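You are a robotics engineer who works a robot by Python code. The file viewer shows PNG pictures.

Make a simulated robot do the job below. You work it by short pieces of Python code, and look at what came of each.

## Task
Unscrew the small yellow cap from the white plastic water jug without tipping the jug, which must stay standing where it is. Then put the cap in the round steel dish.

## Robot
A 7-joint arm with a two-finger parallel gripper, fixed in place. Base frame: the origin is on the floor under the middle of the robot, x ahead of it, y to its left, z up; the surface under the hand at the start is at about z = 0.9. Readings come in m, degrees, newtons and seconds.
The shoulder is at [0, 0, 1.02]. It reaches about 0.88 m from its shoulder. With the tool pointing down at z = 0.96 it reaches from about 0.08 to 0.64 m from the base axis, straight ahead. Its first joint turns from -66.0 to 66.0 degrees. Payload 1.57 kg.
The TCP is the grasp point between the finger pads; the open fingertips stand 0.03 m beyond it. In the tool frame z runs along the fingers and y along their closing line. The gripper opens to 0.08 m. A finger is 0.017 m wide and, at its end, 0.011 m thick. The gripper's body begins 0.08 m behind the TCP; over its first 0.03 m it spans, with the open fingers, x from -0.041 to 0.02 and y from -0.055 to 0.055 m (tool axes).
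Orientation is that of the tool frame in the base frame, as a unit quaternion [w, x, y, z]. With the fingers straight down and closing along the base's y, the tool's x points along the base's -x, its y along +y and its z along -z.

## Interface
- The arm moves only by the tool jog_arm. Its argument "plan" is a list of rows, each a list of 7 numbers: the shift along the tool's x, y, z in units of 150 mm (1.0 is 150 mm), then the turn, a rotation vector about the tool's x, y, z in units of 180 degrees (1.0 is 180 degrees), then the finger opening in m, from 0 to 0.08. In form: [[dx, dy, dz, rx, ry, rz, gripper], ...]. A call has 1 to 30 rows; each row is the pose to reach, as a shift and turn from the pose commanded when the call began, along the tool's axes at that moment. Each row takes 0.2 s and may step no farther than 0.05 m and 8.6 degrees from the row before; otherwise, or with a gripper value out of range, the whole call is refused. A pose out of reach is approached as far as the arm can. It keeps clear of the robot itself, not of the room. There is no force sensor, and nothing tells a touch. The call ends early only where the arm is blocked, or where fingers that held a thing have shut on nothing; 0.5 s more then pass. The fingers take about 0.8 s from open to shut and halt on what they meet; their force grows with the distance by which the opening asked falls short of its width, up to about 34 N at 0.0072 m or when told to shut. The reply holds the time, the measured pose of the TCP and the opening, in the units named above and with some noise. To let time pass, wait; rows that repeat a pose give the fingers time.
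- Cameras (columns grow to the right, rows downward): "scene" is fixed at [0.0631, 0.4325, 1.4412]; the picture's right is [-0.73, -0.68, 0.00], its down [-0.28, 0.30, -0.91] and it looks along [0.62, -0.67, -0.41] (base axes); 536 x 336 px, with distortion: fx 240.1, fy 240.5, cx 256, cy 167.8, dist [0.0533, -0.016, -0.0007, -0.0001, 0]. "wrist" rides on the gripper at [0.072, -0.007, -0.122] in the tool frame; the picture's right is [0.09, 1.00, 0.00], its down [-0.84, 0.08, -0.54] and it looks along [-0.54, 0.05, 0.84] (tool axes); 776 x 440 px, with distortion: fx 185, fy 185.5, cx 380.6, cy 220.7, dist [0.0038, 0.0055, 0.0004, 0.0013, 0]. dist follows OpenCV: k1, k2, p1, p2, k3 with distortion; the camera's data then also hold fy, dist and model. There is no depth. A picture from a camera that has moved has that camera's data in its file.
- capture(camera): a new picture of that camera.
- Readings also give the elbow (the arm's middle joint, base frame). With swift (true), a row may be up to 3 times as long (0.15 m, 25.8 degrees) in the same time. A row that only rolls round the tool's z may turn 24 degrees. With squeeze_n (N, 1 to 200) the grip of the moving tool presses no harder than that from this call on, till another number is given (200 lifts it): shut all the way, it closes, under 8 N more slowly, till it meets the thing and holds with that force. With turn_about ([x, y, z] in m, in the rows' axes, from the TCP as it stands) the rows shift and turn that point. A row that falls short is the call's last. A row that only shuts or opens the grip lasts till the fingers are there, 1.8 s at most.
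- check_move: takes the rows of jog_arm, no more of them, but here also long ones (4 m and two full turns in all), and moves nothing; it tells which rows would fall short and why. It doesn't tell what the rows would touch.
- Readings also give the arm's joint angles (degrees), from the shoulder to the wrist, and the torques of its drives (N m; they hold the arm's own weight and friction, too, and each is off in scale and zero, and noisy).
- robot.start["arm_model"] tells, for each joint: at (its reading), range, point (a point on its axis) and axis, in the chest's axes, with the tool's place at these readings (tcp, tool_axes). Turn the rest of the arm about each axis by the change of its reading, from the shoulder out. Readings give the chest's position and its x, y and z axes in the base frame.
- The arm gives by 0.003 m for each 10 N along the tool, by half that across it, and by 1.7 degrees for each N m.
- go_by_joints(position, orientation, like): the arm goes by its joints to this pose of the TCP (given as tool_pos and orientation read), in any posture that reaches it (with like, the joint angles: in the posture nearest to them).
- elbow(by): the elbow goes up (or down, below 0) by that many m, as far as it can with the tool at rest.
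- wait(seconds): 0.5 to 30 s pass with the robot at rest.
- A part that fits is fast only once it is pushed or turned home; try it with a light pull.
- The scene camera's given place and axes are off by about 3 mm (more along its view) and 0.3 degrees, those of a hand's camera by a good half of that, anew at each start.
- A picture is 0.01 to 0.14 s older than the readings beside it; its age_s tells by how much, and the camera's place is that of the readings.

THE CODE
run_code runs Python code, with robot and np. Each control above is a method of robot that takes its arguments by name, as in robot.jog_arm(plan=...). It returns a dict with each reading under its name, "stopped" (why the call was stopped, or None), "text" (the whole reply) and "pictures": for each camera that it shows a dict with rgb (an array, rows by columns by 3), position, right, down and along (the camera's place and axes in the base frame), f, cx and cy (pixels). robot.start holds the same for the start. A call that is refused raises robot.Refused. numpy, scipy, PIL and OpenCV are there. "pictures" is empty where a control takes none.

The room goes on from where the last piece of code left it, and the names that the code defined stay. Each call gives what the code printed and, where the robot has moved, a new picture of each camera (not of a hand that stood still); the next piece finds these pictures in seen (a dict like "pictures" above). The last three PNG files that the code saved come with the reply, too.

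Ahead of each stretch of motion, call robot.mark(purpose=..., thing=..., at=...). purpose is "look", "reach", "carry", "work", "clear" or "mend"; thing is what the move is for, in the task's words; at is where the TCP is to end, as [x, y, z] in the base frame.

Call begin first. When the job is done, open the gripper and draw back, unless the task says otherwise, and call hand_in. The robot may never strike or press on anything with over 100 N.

Request:
begin()

```text
The code runs in /workdir/runs/start0.
clock: 0.0
tool_pos: [0.2937, -0.1214, 1.3094]
orientation: [0.001, 0.0, 1.0, -0.001]
finger_gap: 0.0798
joint angles: [22.4, 13.1, -15.2, 68.0, 0.0, 114.1, -22.4]
joint torques: [-0.02, -5.95, -4.06, -3.93, 0.04, 0.05, 0.01]
elbow: [0.0586, -0.0237, 1.3869]
chest position: [-0.0013, -0.0003, 1.0188]
chest axes: [[1.0, 0.0, 0.0], [0.0, 1.0, 0.0], [0.0, 0.0, 1.0]]
at 0 s; pictures: scene, wrist
```

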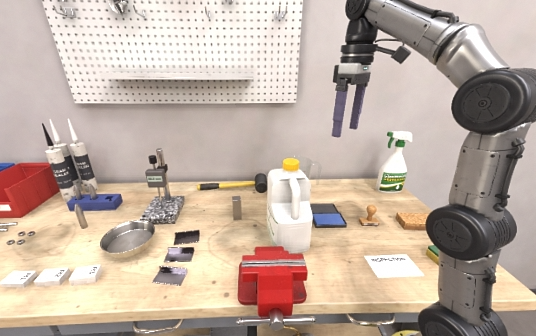

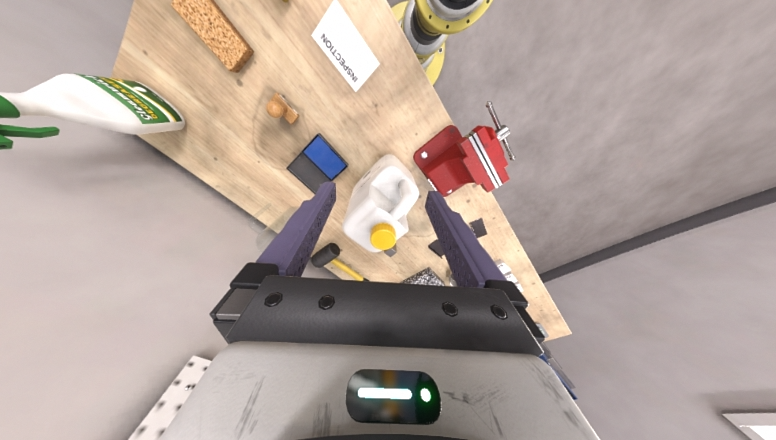

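```python
import cv2, json
from PIL import Image
S=robot.start
print({k:v for k,v in S.items() if k not in('pictures','text')})
for c,p in S['pictures'].items():
    print(c,{k:v for k,v in p.items() if k!='rgb'})
def crop(p,x0,y0,x1,y1,s,name):
    im=p['rgb'] if isinstance(p,dict) else p
    Image.fromarray(np.asarray(im).astype(np.uint8)[y0:y1,x0:x1]).resize(((x1-x0)*s,(y1-y0)*s),Image.BICUBIC).save(name)
crop(S['pictures']['scene'],0,0,536,336,3,'a.png')
crop(S['pictures']['scene'],220,140,360,336,6,'b.png')
crop(S['pictures']['wrist'],300,90,540,290,5,'c.png')
```

```text
{'stopped': None, 'clock': 0.0, 'tool_pos': [0.2937, -0.1214, 1.3094], 'orientation': [0.001, 0.0, 1.0, -0.001], 'finger_gap': 0.0798, 'joint angles': [22.4, 13.1, -15.2, 68.0, 0.0, 114.1, -22.4], 'joint torques': [-0.02, -5.95, -4.06, -3.93, 0.04, 0.05, 0.01], 'elbow': [0.0586, -0.0237, 1.3869], 'chest position': [-0.0013, -0.0003, 1.0188], 'chest axes': [[1.0, 0.0, 0.0], [0.0, 1.0, 0.0], [0.0, 0.0, 1.0]], 'arm_model': {'at': [22.44, 13.15, -15.22, 68.01, 0.0, 114.06, -22.44], 'range': [[-64.0, 64.0], [-84.0, 118.0], [-26.0, 95.0], [2.0, 147.0], [-164.0, 164.0], [-115.0, 115.0], [-172.0, 172.0]], 'point': [[0.0, 0.0, -0.118], [0.0, 0.0, 0.0], [0.0389, -0.016, 0.18], [0.0592, -0.0244, 0.3657], [0.1268, -0.0524, 0.4297], [0.2935, -0.1212, 0.5102], [0.2935, -0.1212, 0.4442]], 'axis': [[0.0, 0.0, -1.0], [0.3816, 0.9243, 0.0], [0.3816, 0.9243, 0.0], [0.3816, 0.9243, 0.0], [0.844, -0.3485, 0.4076], [0.3817, 0.9243, -0.0001], [-0.0001, 0.0, -1.0]], 'slides': [False, False, False, False, False, False, False], 'tcp': [0.2934, -0.1212, 0.2892], 'tool_axes': [[-1.0, 0.0, 0.0001], [0.0, 1.0, 0.0], [-0.0001, 0.0, -1.0]]}}
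scene {'position': array([0.0631, 0.4325, 1.4412]), 'right': array([-0.7304, -0.683 ,  0.    ]), 'down': array([-0.2781,  0.2974, -0.9134]), 'along': array([ 0.6239, -0.6671, -0.4071]), 'f': 240.1, 'cx': 256.0, 'cy': 167.8, 'fy': 240.5, 'dist': array([ 0.0533, -0.016 , -0.0007, -0.0001,  0.    ]), 'model': 'radial', 'age_s': 0.123}
wrist {'position': array([ 0.222 , -0.1273,  1.4313]), 'right': array([-9.110e-02,  9.958e-01,  1.000e-04]), 'down': array([0.8362, 0.0764, 0.5429]), 'along': array([ 0.5407,  0.0495, -0.8397]), 'f': 185.0, 'cx': 380.6, 'cy': 220.7, 'fy': 185.5, 'dist': array([0.0038, 0.0055, 0.0004, 0.0013, 0.    ]), 'model': 'radial', 'age_s': 0.091}
at 0 s; pictures: a.png, b.png, c.png
```

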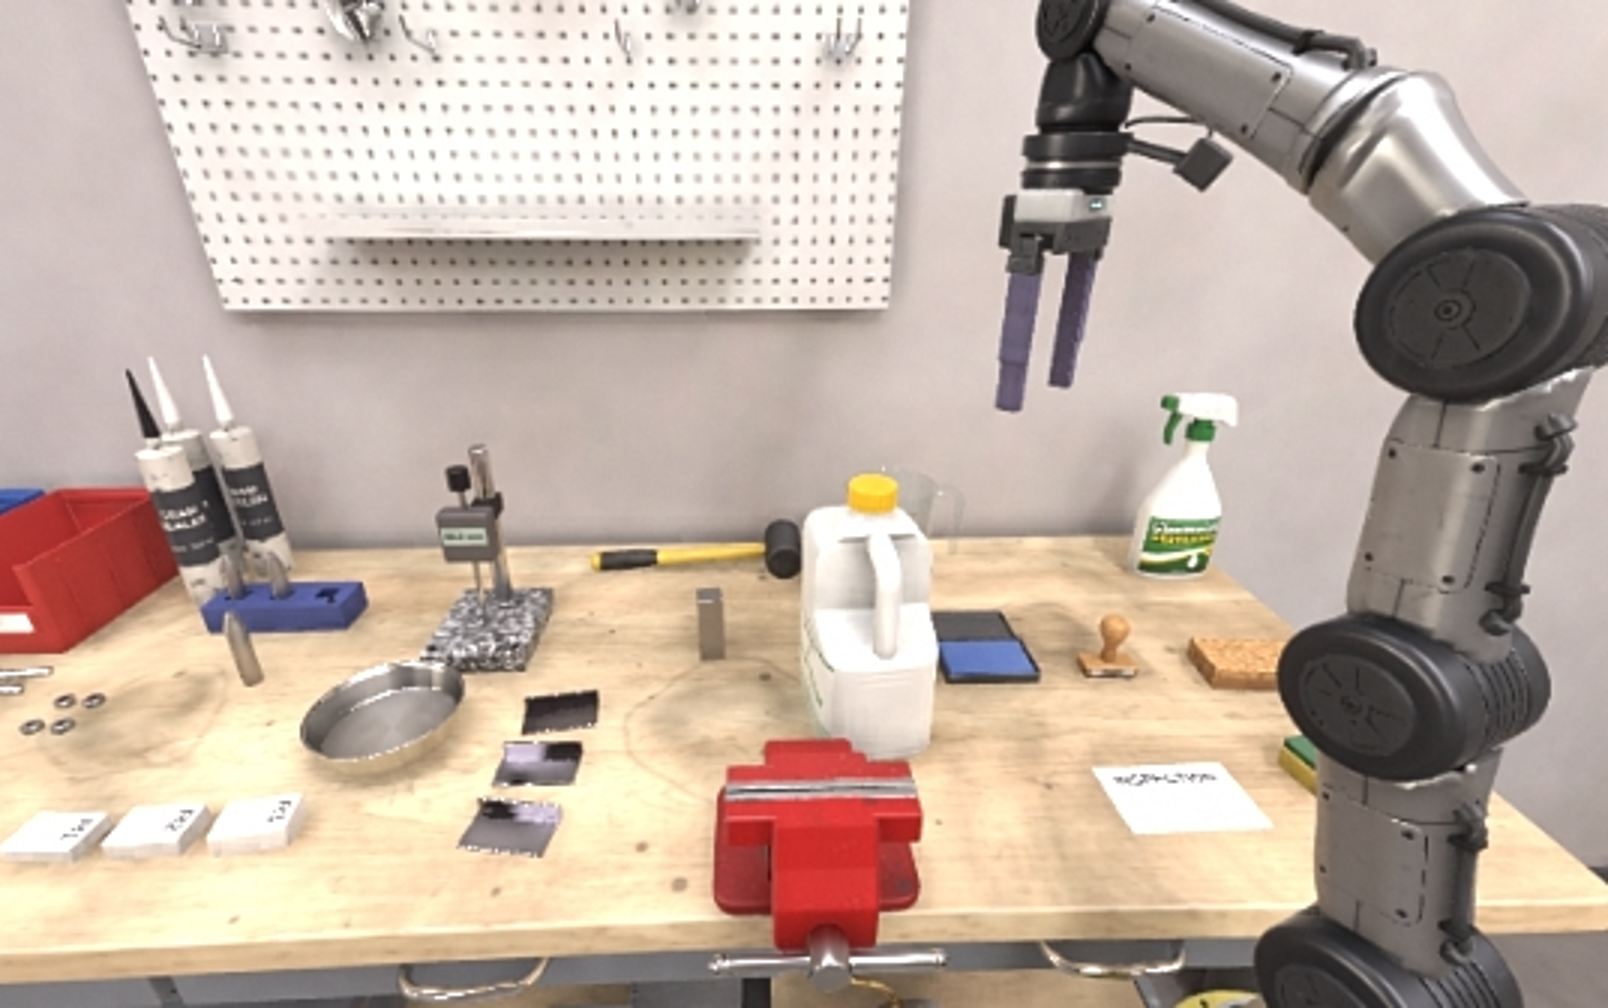

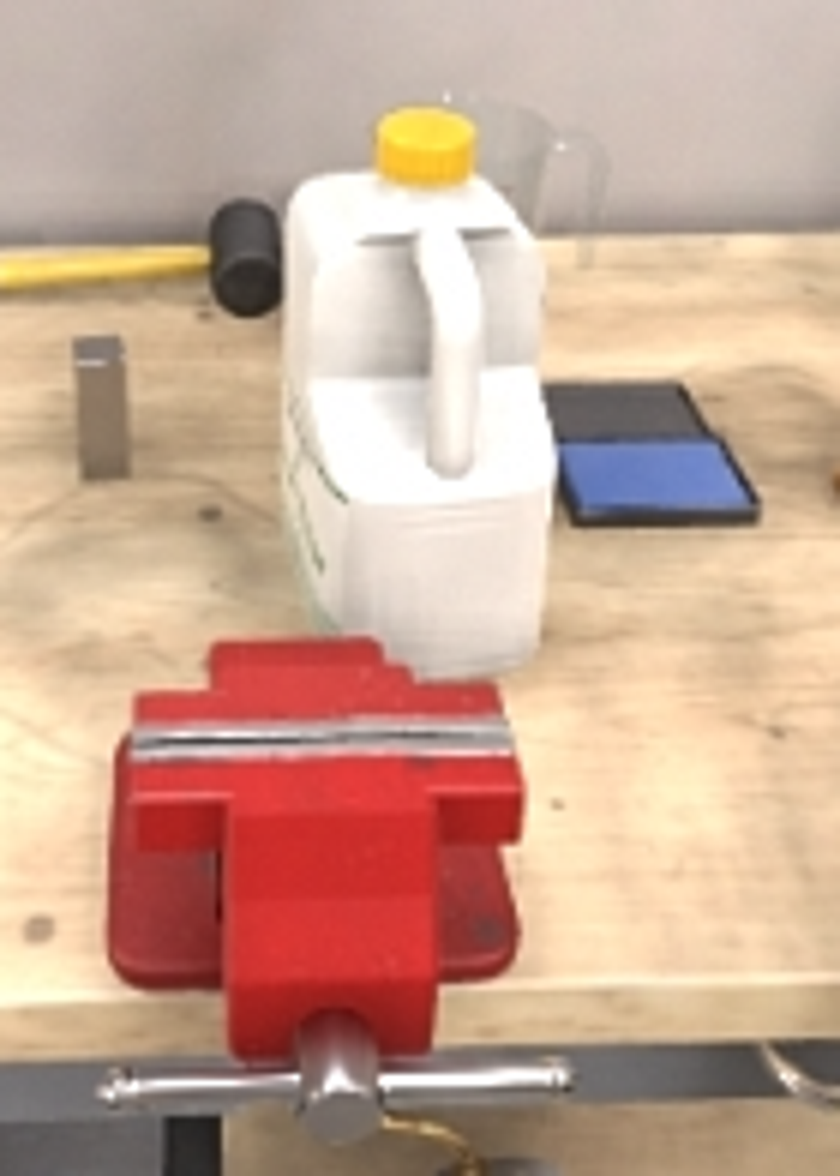

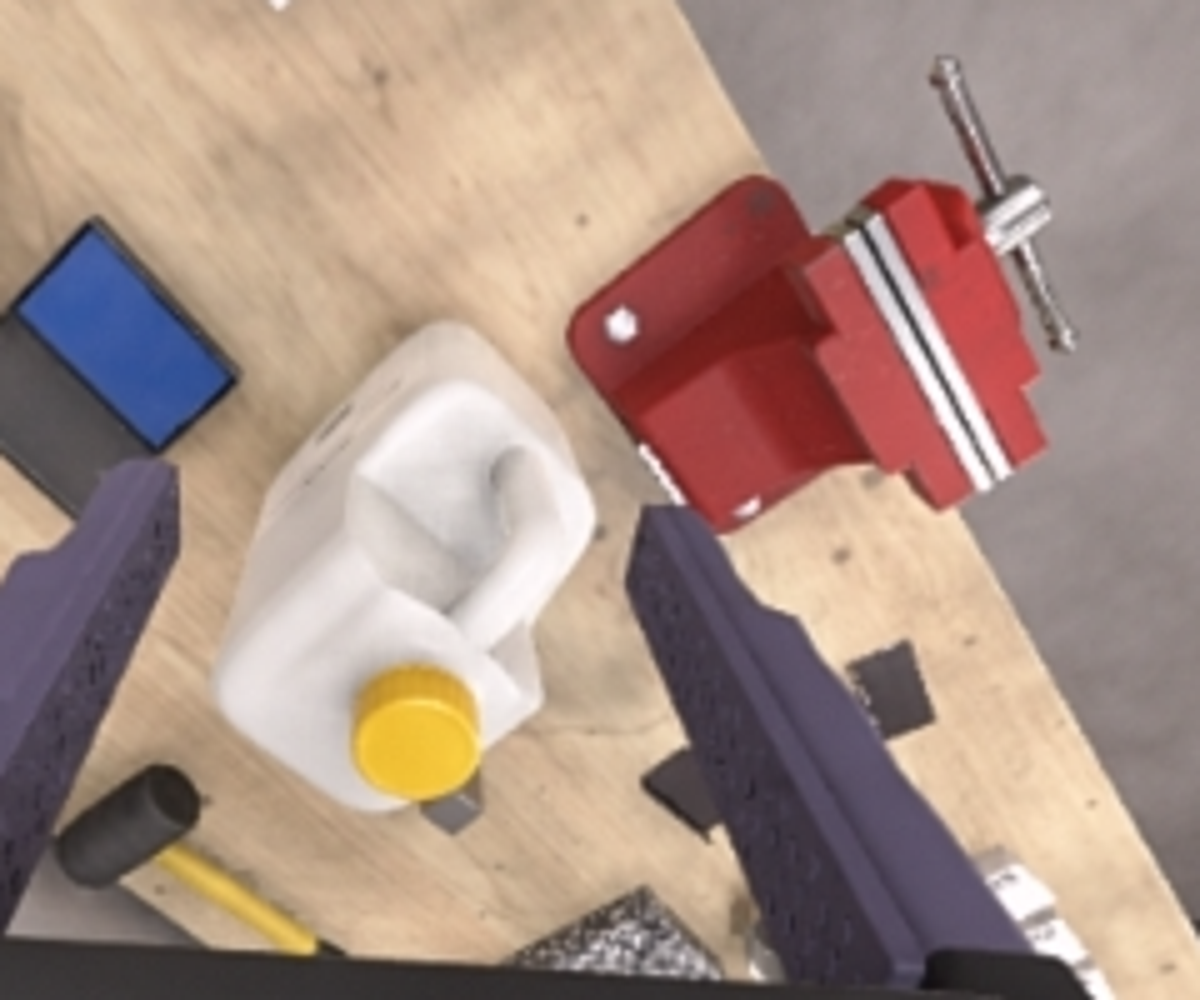

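```python
from scipy.spatial.transform import Rotation as Rot
from scipy.optimize import least_squares
def KD(p): return np.array([[p['f'],0,p['cx']],[0,p.get('fy',p['f']),p['cy']],[0,0,1.]]),np.array(p['dist'],float)
def RC(p):
    M=np.array([p['right'],p['down'],p['along']],float).T
    u,s,v=np.linalg.svd(M); return u@v
def ray(p,u,v):
    K,D=KD(p); x=cv2.undistortPoints(np.array([[[u,v]]],float),K,D)[0,0]
    d=RC(p)@np.array([x[0],x[1],1]); return np.array(p['position']),d/np.linalg.norm(d)
def proj(p,P):
    K,D=KD(p); P=np.atleast_2d(P); X=(P-np.array(p['position']))@RC(p)
    return cv2.projectPoints(X.reshape(-1,1,3),np.zeros(3),np.zeros(3),K,D)[0].reshape(-1,2)
def onz(p,u,v,z):
    o,d=ray(p,u,v); return o+d*(z-o[2])/d[2]
def tri(*rs):
    A=np.zeros((3,3));b=np.zeros(3)
    for o,d in rs:
        M=np.eye(3)-np.outer(d,d);A+=M;b+=M@o
    x=np.linalg.solve(A,b)
    return x,[np.linalg.norm(np.cross(x-o,d)) for o,d in rs]
sc=S['pictures']['scene'];wr=S['pictures']['wrist']
print('cap top',tri(ray(sc,220+427/6-.5,140+128/6-.5),ray(wr,300+417/5-.5,90+748/5-.5)))
crop(sc,275,150,310,180,24,'a.png')
crop(wr,363,215,405,257,20,'b.png')
crop(sc,90,210,170,270,12,'c.png')
```

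```text
cap top (array([ 0.42641722, -0.10424331,  1.17626862]), [np.float64(0.0019313099328250325), np.float64(0.0019313099328249035)])
at 0 s; pictures: a.png, b.png, c.png
```

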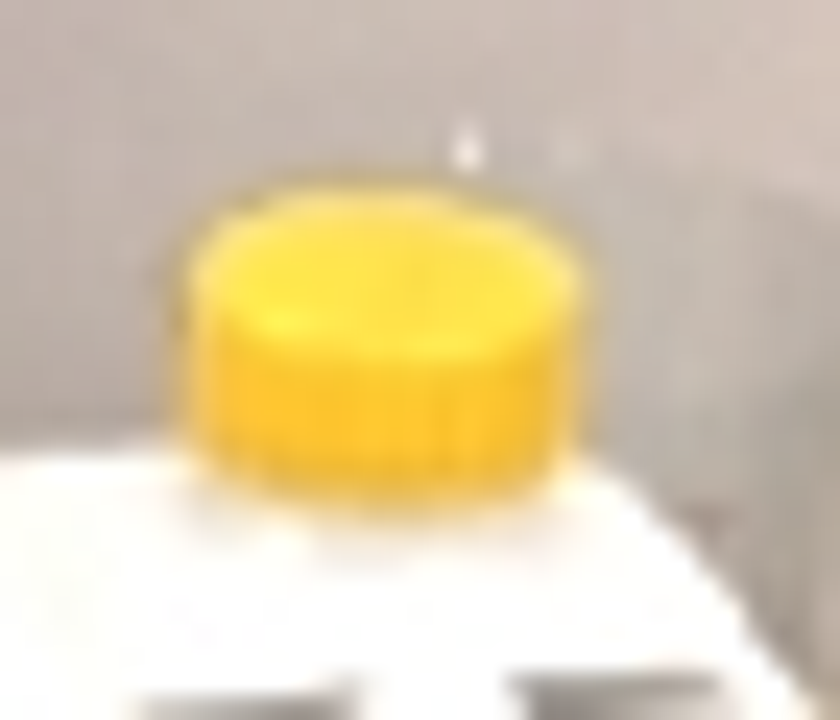

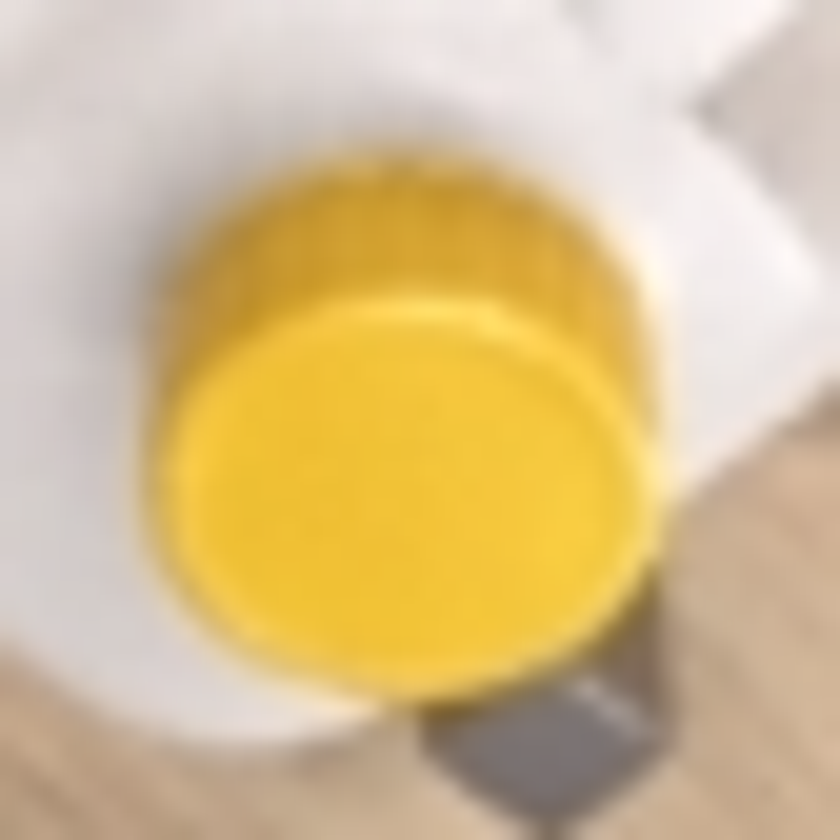

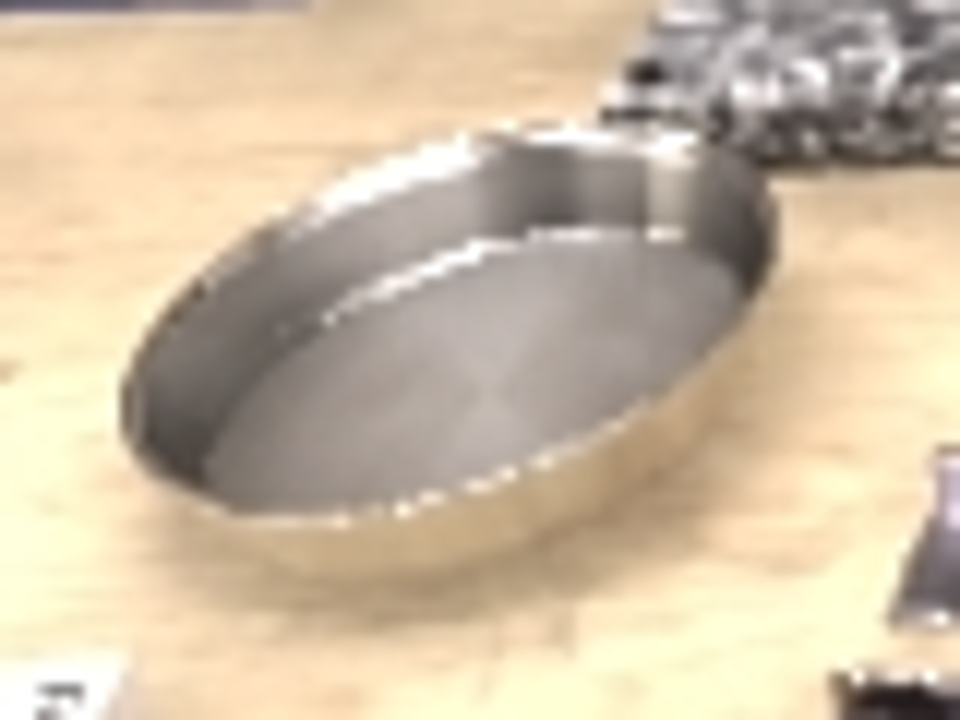

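```python
def c2p(x,y,x0,y0,s): return (x0+x/s-.5,y0+y/s-.5)
T,e=tri(ray(sc,*c2p(386,275,275,150,24)),ray(wr,*c2p(409,497,363,215,20)));print(T,e)
for z in (T[2],):
    pts=np.array([onz(wr,*c2p(x,y,363,215,20),z) for x,y in [(158,490),(660,510),(410,293),(410,700)]]);print(pts,np.linalg.norm(pts[0]-pts[1]),np.linalg.norm(pts[2]-pts[3]))
    pts=np.array([onz(sc,*c2p(x,y,275,150,24),z) for x,y in [(187,272),(585,280)]]);print(np.linalg.norm(pts[0]-pts[1]))
# cap height
o,d=ray(sc,*c2p(395,515,275,150,24)); P=onz(sc,*c2p(395,362,275,150,24),T[2]); t=np.linalg.norm((P-o)[:2])/np.linalg.norm(d[:2]); print('bottom',o+d*t)
o,d=ray(wr,*c2p(400,145,363,215,20)); P=onz(wr,*c2p(410,293,363,215,20),T[2]); t=np.linalg.norm((P-o)[:2])/np.linalg.norm(d[:2]); print('bottom',o+d*t)
# table: paper corners
for a,b in [((1092,768),(356,92)),((1131,833),(380,64)),((1225,763),(283,35))]:
    print('paper',tri(ray(sc,*c2p(*a,0,0,3)),ray(wr,*b)))
rim=[(120,410),(150,335),(260,235),(400,160),(560,127),(700,135),(778,215),(740,315),(620,420),(470,490),(330,522),(220,515),(150,475)]
def circ(P):
    r=least_squares(lambda q:np.linalg.norm(P[:,:2]-q[:2],axis=1)-q[2],[*P[:,:2].mean(0),.05]);return r.x,np.std(r.fun)
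for z in (.92,.93,.94):
    print(z,circ(np.array([onz(sc,*c2p(x,y,90,210,12),z) for x,y in rim])))
print('dish floor centre',onz(sc,*c2p(485,392,90,210,12),.902))
for a in [(450,322),(590,520)]:
    print(onz(wr,*c2p(*a,300,90,5),.9))
print('vise base',[onz(wr,*c2p(*a,300,90,5),.91) for a in [(570,330),(760,175),(725,535)]])
print('jug base',[onz(sc,*c2p(*a,220,140,6),.9) for a in [(540,650),(430,680),(290,590)]])
```

```text
[ 0.42685511 -0.10414885  1.1759884 ] [np.float64(0.0016638556163287605), np.float64(0.0016638556163287167)]
[[ 0.42601245 -0.12660449  1.1759884 ]
 [ 0.42420412 -0.08243951  1.1759884 ]
 [ 0.40294283 -0.10664945  1.1759884 ]
 [ 0.44819558 -0.10219995  1.1759884 ]] 0.04420199189792833 0.045470975559816315
0.04760484688264376
bottom [ 0.41224932 -0.08550076  1.15648992]
bottom [ 0.40301501 -0.10729204  1.15315489]
paper (array([ 0.20938943, -0.18576117,  0.91297033]), [np.float64(0.0015118326104516027), np.float64(0.0015118326104515858)])
paper (array([ 0.1556438 , -0.13519406,  0.90952759]), [np.float64(0.0010908827421429333), np.float64(0.001090882742142973)])
paper (array([ 0.12265599, -0.35388204,  0.86101797]), [np.float64(3.741426320015551e-05), np.float64(3.741426320024378e-05)])
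0.92 (array([0.80042116, 0.2518441 , 0.0783792 ]), np.float64(0.0015484525155419811))
0.93 (array([0.78627456, 0.25531025, 0.07687537]), np.float64(0.001518743142642083))
0.94 (array([0.77212795, 0.25877641, 0.07537155]), np.float64(0.001489033769742215))
dish floor centre [0.78434653 0.25631575 0.902     ]
[ 0.34275289 -0.09151404  0.9       ]
[0.45317169 0.00952314 0.9       ]
vise base [array([ 0.33877315, -0.02641314,  0.91      ]), array([0.25618023, 0.05411255, 0.91      ]), array([0.45120415, 0.09191569, 0.91      ])]
jug base [array([ 0.34590712, -0.11711335,  0.9       ]), array([ 0.37529474, -0.0596823 ,  0.9       ]), array([ 0.47165079, -0.06224573,  0.9       ])]
at 0 s; pictures: none, as the robot has not moved
```

```python
Pc=np.array([0.2935,-0.1213,1.3093]); Rc=np.diag([-1.,1,-1]); R0=Rc.copy()
def Rz(a): return Rot.from_euler('z',a,degrees=True).as_matrix()
def row(P,rv,g): return [*(Rc.T@(np.array(P)-Pc)/.15),*(np.array(rv)/180.),g]
def show(r): print({k:r[k] for k in ('stopped','clock','tool_pos','orientation','finger_gap','joint angles','joint torques')})
A=[.427,-.104,1.235];G=[.427,-.104,1.188]
pl=[row((Pc+A)/2,[0,0,90],.07),row(A,[0,0,180],.07),row(G,[0,0,180],.07),row(G,[0,0,90],.07),row(G,[0,0,0],.07),row(G,[0,0,-90],.07),row(G,[0,0,-155],.07)]
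r=robot.check_move(plan=pl);print(r['text'])
r=robot.check_move(plan=pl[:3]);print(r)
crop(sc,290,190,450,290,8,'a.png')
crop(wr,160,0,420,200,5,'b.png')
```

```text
every row is in reach
{'stopped': None, 'text': 'every row is in reach', 'every row is in reach': '', 'pictures': {}}
at 0 s; pictures: scene, wrist, a.png, b.png
```

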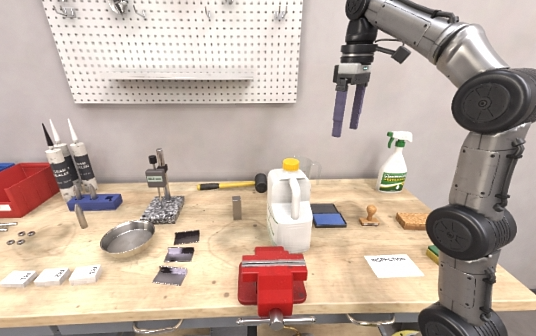

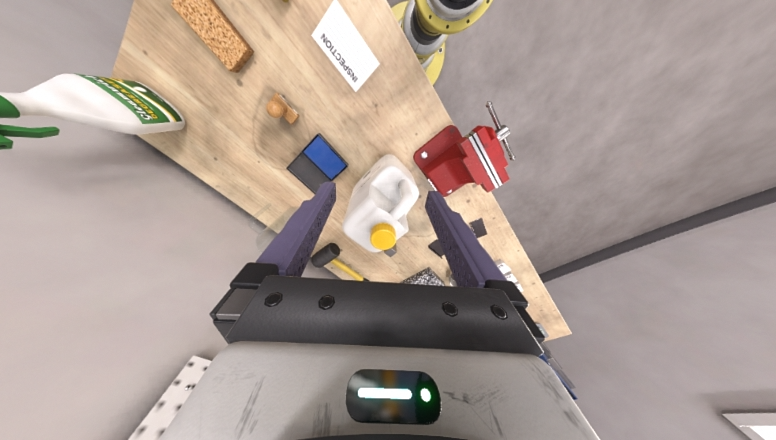

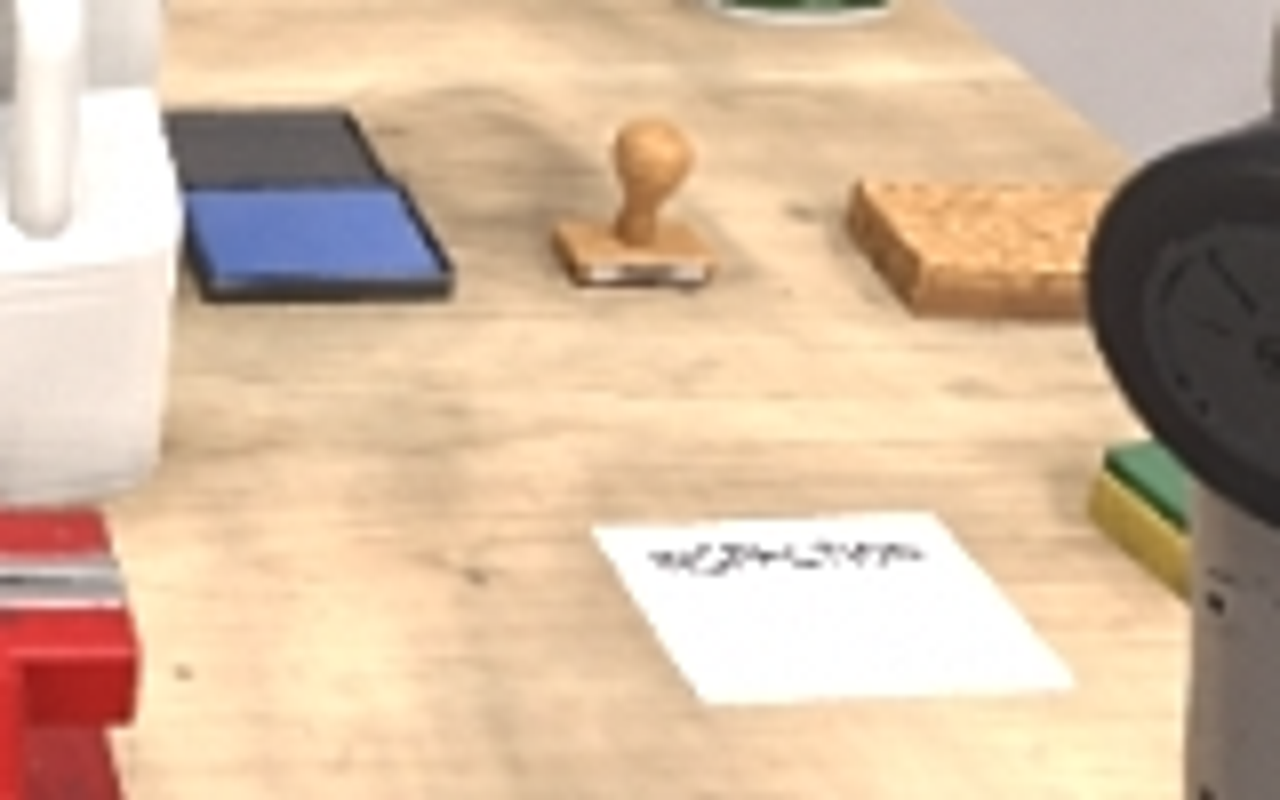

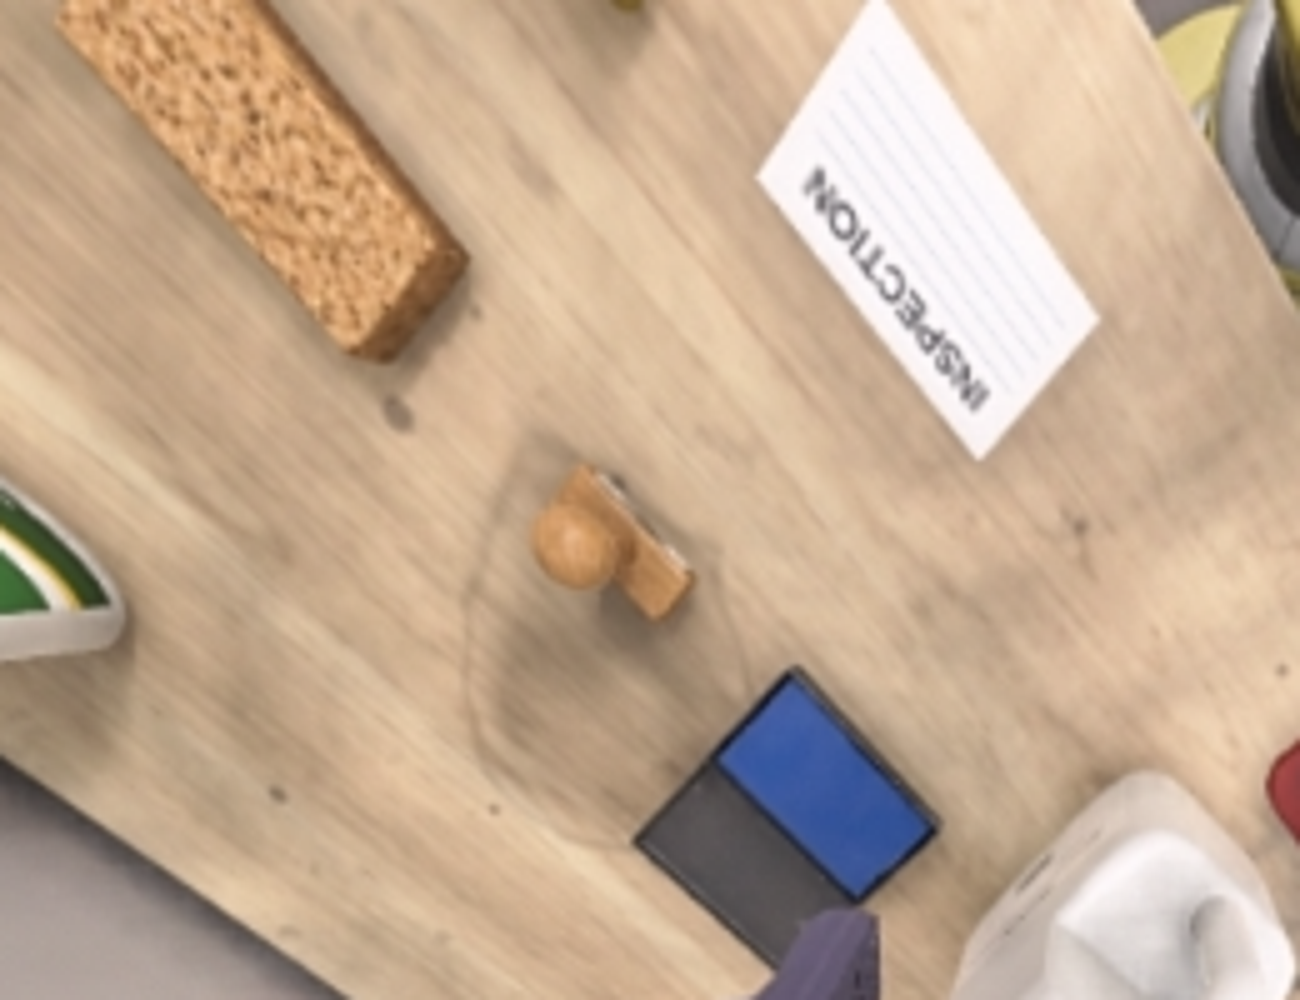

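```python
for a,b in [((592,527),(980,461)),((702,704),(1100,319)),((935,513),(755,177)),((478,575),(1080,526)),((183,672),(1282,669))]:
    print('table',tri(ray(sc,*c2p(*a,290,190,8)),ray(wr,*c2p(*b,160,0,5))))
def prof(n,k=3):
    w=np.minimum(np.minimum(np.arange(1,n+1),np.arange(n,0,-1)),k).astype(float); return np.cumsum(w)/w.sum()
gc=.08
def move(P,roll=0,g=None,n=6,k=3,**kw):
    global Pc,Rc,gc
    P=np.array(P,float); g=gc if g is None else g
    pl=[row(Pc+(P-Pc)*s,[0,0,roll*s],float(np.clip(gc+(g-gc)*s,0,.08))) for s in prof(n,k)]
    r=robot.jog_arm(plan=[[float(x) for x in q] for q in pl],**kw)
    Pc=P;Rc=Rc@Rz(roll);gc=g;show(r);return r
robot.mark(purpose='reach',thing='small yellow cap',at=[.427,-.104,1.188])
r1=move([.427,-.104,1.228],180,.07,n=24)
```

```text
table (array([ 0.2093077 , -0.18685383,  0.91257468]), [np.float64(0.0011124096955000282), np.float64(0.0011124096955000124)])
table (array([ 0.15424381, -0.1364547 ,  0.90849983]), [np.float64(0.0013210819902543523), np.float64(0.001321081990254335)])
table (array([ 0.12323867, -0.27914615,  0.91336723]), [np.float64(0.002998730747391603), np.float64(0.0029987307473916336)])
table (array([ 0.23048164, -0.13910431,  0.90918688]), [np.float64(0.0008945462884061135), np.float64(0.0008945462884059857)])
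table (array([ 0.28434384, -0.03009005,  0.90704793]), [np.float64(0.00019094143383130137), np.float64(0.00019094143383138428)])
{'stopped': None, 'clock': 5.2, 'tool_pos': [0.4267, -0.1034, 1.2282], 'orientation': [-0.001, 1.0, -0.002, 0.0], 'finger_gap': 0.071, 'joint angles': [13.7, 26.0, -8.3, 58.9, 0.1, 103.5, 166.5], 'joint torques': [-0.33, -9.62, -5.95, -3.97, 0.04, -0.03, 0.01]}
at 5 s; pictures: scene, wrist
```

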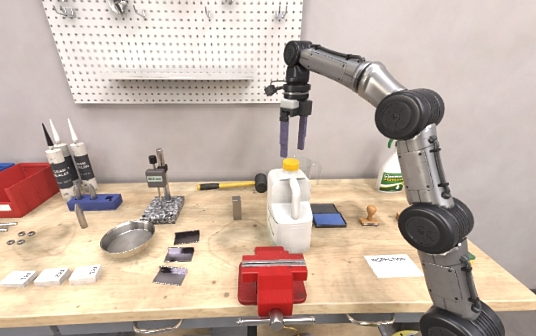

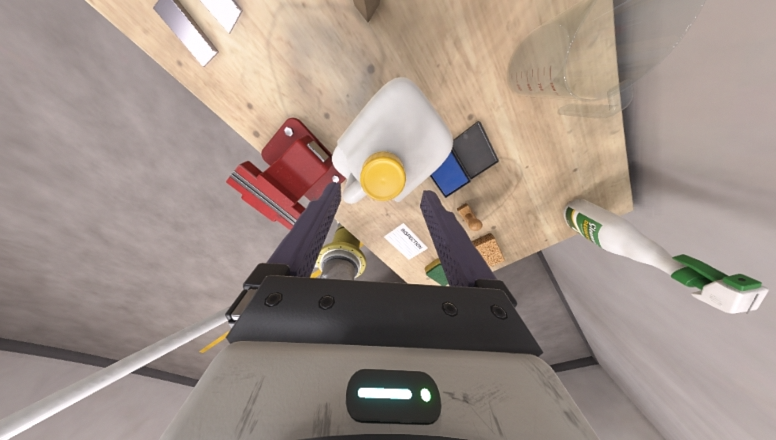

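```python
w1=seen['wrist'];s1=seen['scene']
print({k:v for k,v in w1.items() if k!='rgb'})
crop(w1,348,142,418,212,14,'a.png')
crop(s1,265,120,325,185,14,'b.png')
crop(w1,310,60,510,270,5,'c.png')
```

```text
{'position': array([ 0.4994, -0.0975,  1.3493]), 'right': array([ 0.0898, -0.9959, -0.0017]), 'down': array([-0.835 , -0.0762,  0.5449]), 'along': array([-0.5428, -0.0475, -0.8385]), 'f': 185.0, 'cx': 380.6, 'cy': 220.7, 'fy': 185.5, 'dist': array([0.0038, 0.0055, 0.0004, 0.0013, 0.    ]), 'model': 'radial', 'age_s': 0.095}
at 5 s; pictures: a.png, b.png, c.png
```

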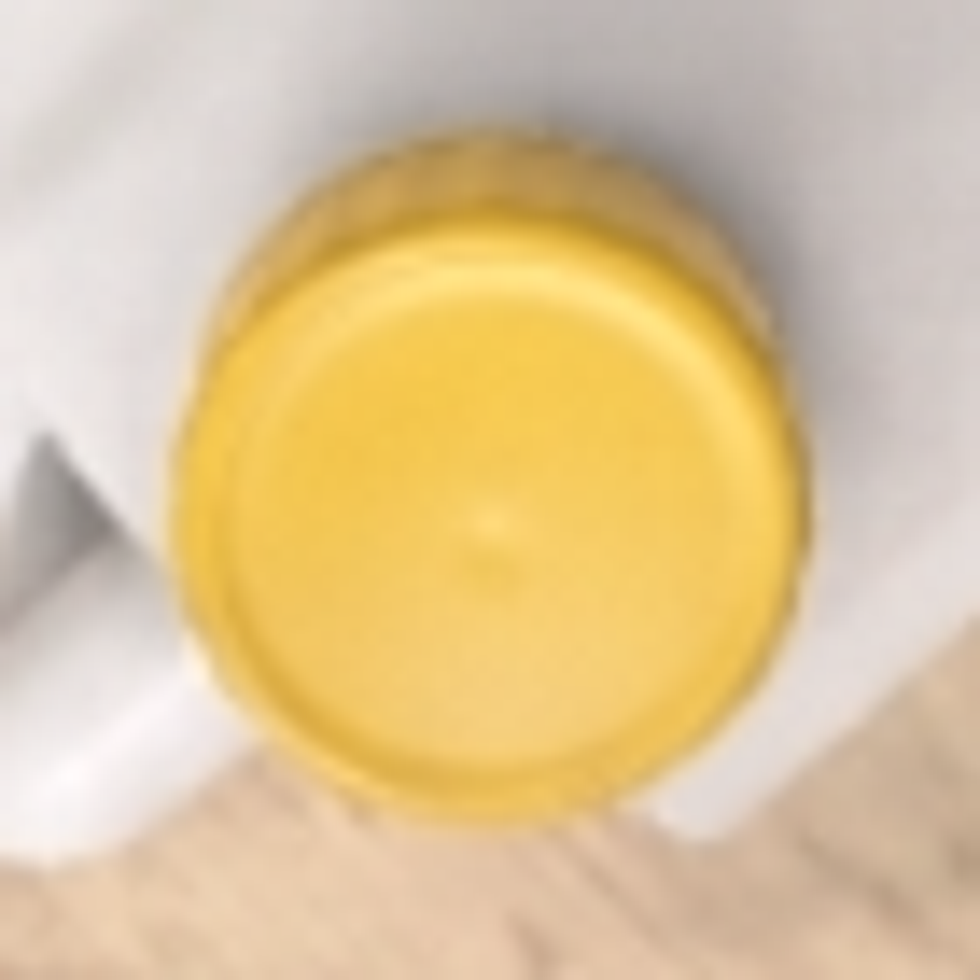

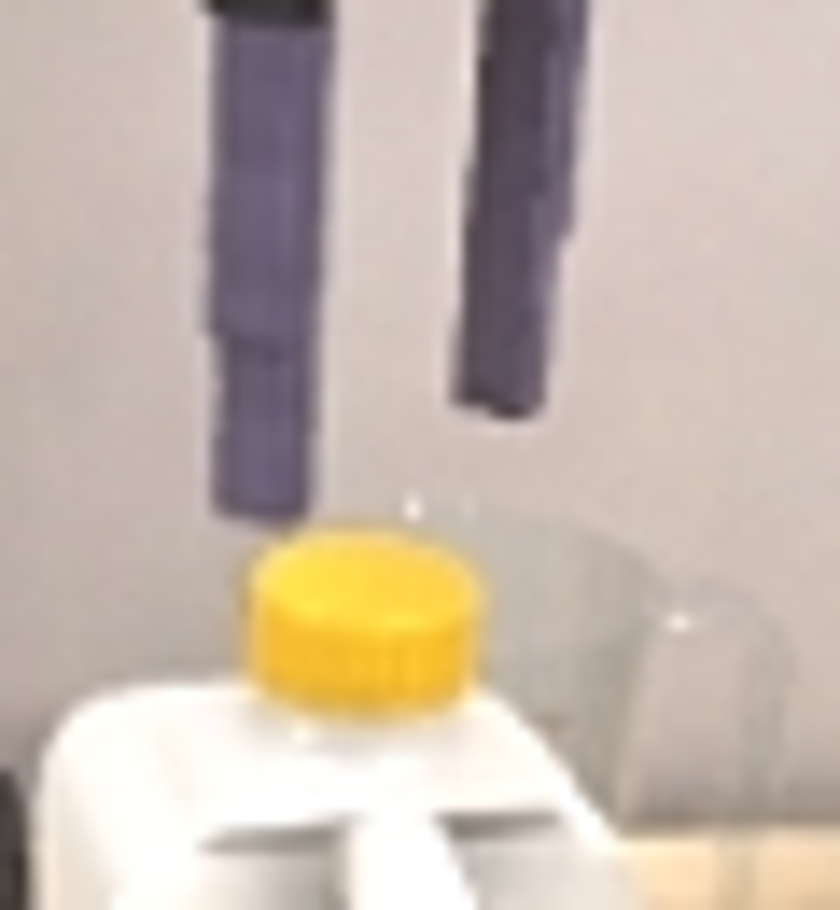

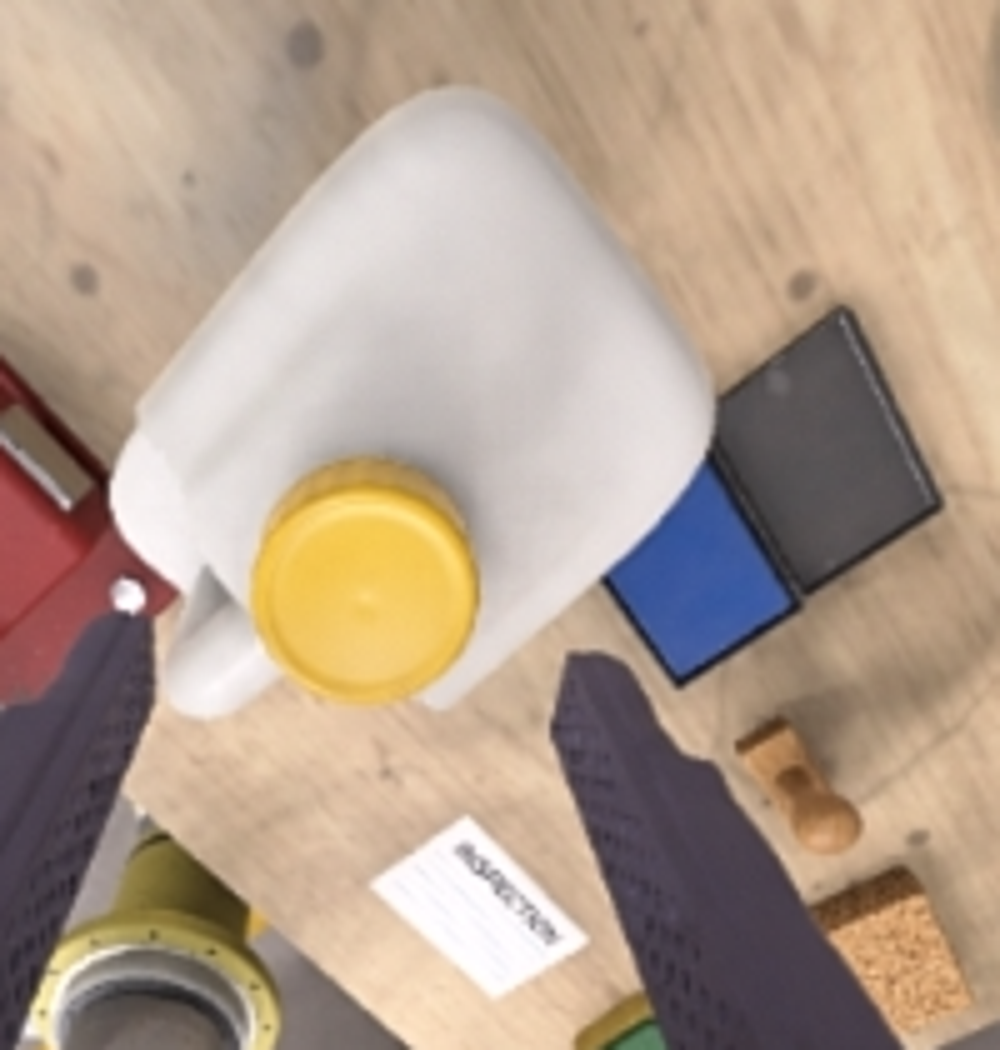

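```python
rim1=[(172,520),(222,365),(340,252),(490,218),(640,255),(760,370),(805,520),(770,670),(650,790),(490,830),(330,785),(210,665)]
for z in (1.173,1.176,1.179):
    print(z,circ(np.array([onz(w1,*c2p(x,y,348,142,14),z) for x,y in rim1])),onz(w1,*c2p(490,542,348,142,14),z))
rs=[ray(sc,*c2p(386,275,275,150,24)),ray(wr,*c2p(409,503,363,215,20)),ray(w1,*c2p(490,542,348,142,14))]
print(tri(*rs),tri(*rs[1:]))
o,d=ray(w1,*c2p(490,125,348,142,14)); P=onz(w1,*c2p(490,215,348,142,14),1.176); t=np.linalg.norm((P-o)[:2])/np.linalg.norm(d[:2]); print('bottom',o+d*t)
def Rq(q): return Rot.from_quat([q[1],q[2],q[3],q[0]]).as_matrix()
Rm=Rq(r1['orientation']);Pm=np.array(r1['tool_pos']);g=r1['finger_gap']
tips=np.array([[x,y,.03] for y in(-g/2,g/2) for x in (.0085,-.0085)])@Rm.T+Pm
print((proj(w1,tips)+.5-[310,60])*5)
print((proj(s1,tips)+.5-[265,120])*14)
for a in [(153,617),(157,672),(568,655),(550,722)]:
    P=onz(w1,*c2p(*a,310,60,5),Pm[2]-.03);print(Rm.T@(P-Pm))
for a,b in [((467,815),(980,461)),((370,886),(1100,319)),((589,938),(755,177)),((385,773),(1080,526))]:
    print('table',tri(ray(w1,*c2p(*a,310,60,5)),ray(wr,*c2p(*b,160,0,5))))
```

```text
1.173 (array([ 0.43298634, -0.10506023,  0.02250172]), np.float64(0.00016912405681514522)) [ 0.43317516 -0.10505702  1.173     ]
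1.176 (array([ 0.43411647, -0.10493158,  0.02211882]), np.float64(0.00016624616588805508)) [ 0.43430207 -0.10492843  1.176     ]
1.179 (array([ 0.43524659, -0.10480293,  0.02173593]), np.float64(0.0001633682749609659)) [ 0.43542898 -0.10479984  1.179     ]
(array([ 0.43060119, -0.10533948,  1.17326943]), [np.float64(0.0027371563184282843), np.float64(0.0026213973338269276), np.float64(0.0025173795811977815)]) (array([ 0.43143364, -0.10455455,  1.16857104]), [np.float64(0.0006966761049685878), np.float64(0.0006966761049685568)])
bottom [ 0.45642348 -0.10296251  1.15030636]
[[153.3283123  626.03295012]
 [155.6189898  713.58478909]
 [557.44538793 661.44158001]
 [538.0833224  745.3428891 ]]
[[234.58289327 522.01795636]
 [304.02403836 543.91910866]
 [441.7529865  433.03660373]
 [509.84277503 452.08567937]]
[ 0.01011795 -0.03552947  0.03007108]
[-0.00017996 -0.03507505  0.03007021]
[0.00990937 0.03706563 0.02992589]
[-0.00343149  0.03667361  0.02992673]
table (array([ 0.21016029, -0.18761978,  0.90297552]), [np.float64(2.364819636342341e-05), np.float64(2.364819636350774e-05)])
table (array([ 0.15511742, -0.1363799 ,  0.90508767]), [np.float64(0.00022674938819577695), np.float64(0.0002267493881957851)])
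table (array([ 0.12390292, -0.28043217,  0.9017863 ]), [np.float64(0.0010666508150985474), np.float64(0.001066650815098649)])
table (array([ 0.23145534, -0.13840393,  0.89866543]), [np.float64(0.0006961444213486753), np.float64(0.0006961444213487018)])
at 5 s; pictures: none, as the robot has not moved
```

```python
def adj(p,t,r):
    q=dict(p);R=RC(p);q['position']=np.array(p['position'])+R@t;R2=R@Rot.from_rotvec(r).as_matrix()
    q['right'],q['down'],q['along']=R2.T;return q
Sx=lambda *a:('s',c2p(*a,290,190,8));W0=lambda *a:('w0',c2p(*a,160,0,5));W1=lambda *a:('w1',c2p(*a,310,60,5))
obs=[[('s',c2p(386,275,275,150,24)),('w0',c2p(409,500,363,215,20)),('w1',c2p(490,542,348,142,14))],
[Sx(592,527),W0(980,461),W1(467,815)],[Sx(702,704),W0(1100,319),W1(370,886)],[Sx(935,513),W0(755,177),W1(589,938)],[Sx(478,575),W0(1080,526),W1(385,773)],
[Sx(1078,687),W1(497,998)],
[Sx(653,157),W0(578,543),W1(826,820)],[Sx(440,276),W0(792,677),W1(680,679)],[Sx(216,280),W0(930,828)],[Sx(393,190),W0(718,760),W1(793,604)],[Sx(347,110),W0(636,843),W1(944,505)]]
X0=np.array([tri(*[ray({'s':sc,'w0':wr,'w1':w1}[c],*u) for c,u in o])[0] for o in obs])
def cams(q): return {'s':adj(sc,q[0:3],q[3:6]),'w0':adj(wr,q[6:9],q[9:12]+q[12:15]),'w1':adj(w1,q[6:9],q[9:12]+q[15:18])}
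def res(q):
    C=cams(q);X=q[19:].reshape(-1,3);e=[]
    for o,x in zip(obs,X):
        for c,u in o: e+=list((proj(C[c],x)[0]-u)/.4)
    e+=list((X[1:6,2]-q[18])/.0007)
    # fingertips in the scene view
    t=np.array([[0,-g/2-.0055,.03],[0,g/2+.0055,.03]])@Rm.T+Pm
    e+=list(((proj(C['s'],t)-np.array([c2p(262,512,265,120,14),c2p(497,404,265,120,14)]))/.7).ravel())
    wc=adj(w1,q[6:9],q[9:12]);ys=[(Rm.T@(onz(wc,*c2p(*a,310,60,5),Pm[2]-.03)-Pm))[1] for a in [(153,617),(568,655)]]
    e.append(np.mean(ys)/.0005)
    e+=list(q[0:3]/[.003,.003,.006])+list(q[3:6]/.005)+list(q[6:9]/[.0017,.0017,.003])+list(q[9:12]/.003)+list(q[12:18]/.002)
    return np.array(e)
sol=least_squares(res,np.r_[np.zeros(18),.9,X0.ravel()],x_scale=.003);q=sol.x
np.set_printoptions(precision=4,suppress=True)
print(q[:19],sol.cost,len(sol.fun));print(q[19:22]);cov=np.linalg.inv(sol.jac.T@sol.jac);print(np.sqrt(np.diag(cov))[18:22])
C=cams(q);zt=q[21]
o,d=ray(C['s'],*c2p(395,515,275,150,24)); P=onz(C['s'],*c2p(395,355,275,150,24),zt); t=np.linalg.norm((P-o)[:2])/np.linalg.norm(d[:2]); print('bottom',o+d*t)
print(circ(np.array([onz(C['w1'],*c2p(x,y,348,142,14),zt) for x,y in rim1])))
```

```text
[-0.      0.0022  0.0034 -0.0047 -0.0021  0.0033 -0.0007  0.0009 -0.0002
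  0.0011  0.0002  0.0002 -0.     -0.0002  0.0007  0.0005  0.0008 -0.0005
  0.9019] 14.612412783445135 90
[ 0.4312 -0.1047  1.1694]
[0.0033 0.0007 0.0005 0.0016]
bottom [ 0.4151 -0.0868  1.1489]
(array([ 0.431 , -0.1047,  0.023 ]), np.float64(0.00017274807727390938))
at 5 s; pictures: none, as the robot has not moved
```

```python
G=np.array([.4313,-.1049,1.1815])
robot.mark(purpose='reach',thing='small yellow cap',at=G.tolist())
pl=[row(Pc+(G-Pc)*s,[0,0,0],.07-.008*s) for s in prof(5)]+[row(G,[0,0,0],0.)]
r2=robot.jog_arm(plan=[[float(x) for x in q_] for q_ in pl]);Pc=G.copy();gc=0.;show(r2)
w2=r2['pictures']['wrist'];s2=r2['pictures']['scene']
crop(w2,290,90,510,290,5,'a.png');crop(s2,250,130,330,260,8,'b.png')
```

```text
{'stopped': None, 'clock': 7.4, 'tool_pos': [0.4308, -0.1041, 1.1806], 'orientation': [-0.001, 1.0, -0.002, -0.001], 'finger_gap': 0.0467, 'joint angles': [13.8, 22.7, -4.5, 68.4, 0.1, 93.5, 166.5], 'joint torques': [-0.03, -9.09, -6.4, -4.43, 0.07, 0.06, 0.01]}
Traceback (most recent call last):
  File "code9", line 6, in <module>
    w2=r2['pictures']['wrist'];s2=r2['pictures']['scene']
       ~~~~~~~~~~~~~~^^^^^^^^^
KeyError: 'wrist'
at 7 s; pictures: scene, wrist
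```

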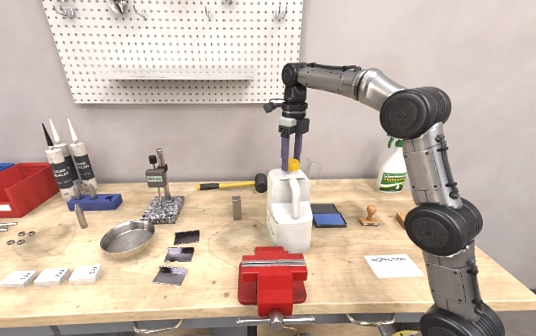

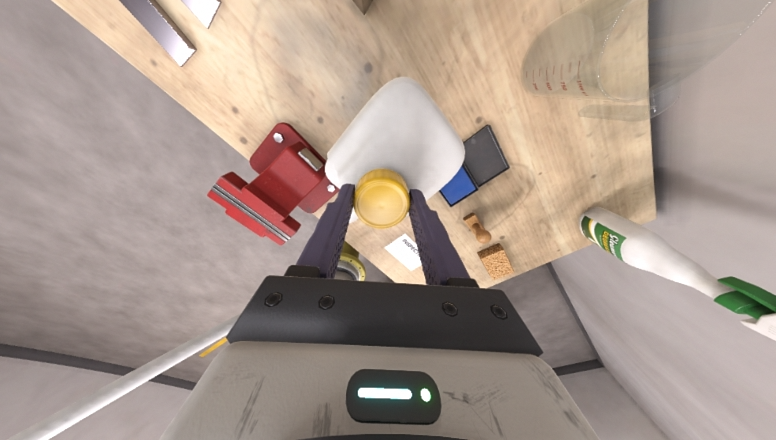

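```python
w2=seen['wrist'];s2=seen['scene']
crop(w2,320,140,450,260,8,'a.png');crop(s2,250,130,330,260,8,'b.png')
Rm2=Rq(r2['orientation']);Pm2=np.array(r2['tool_pos'])
wc=adj(w2,q[6:9],q[9:12])
print((proj(wc,[Pm2+Rm2@[0,0,.0115],q[19:22]])+.5-[320,140])*8)
```

```text
[[481.8314 535.5075]
 [488.4373 534.0679]]
at 7 s; pictures: a.png, b.png
```

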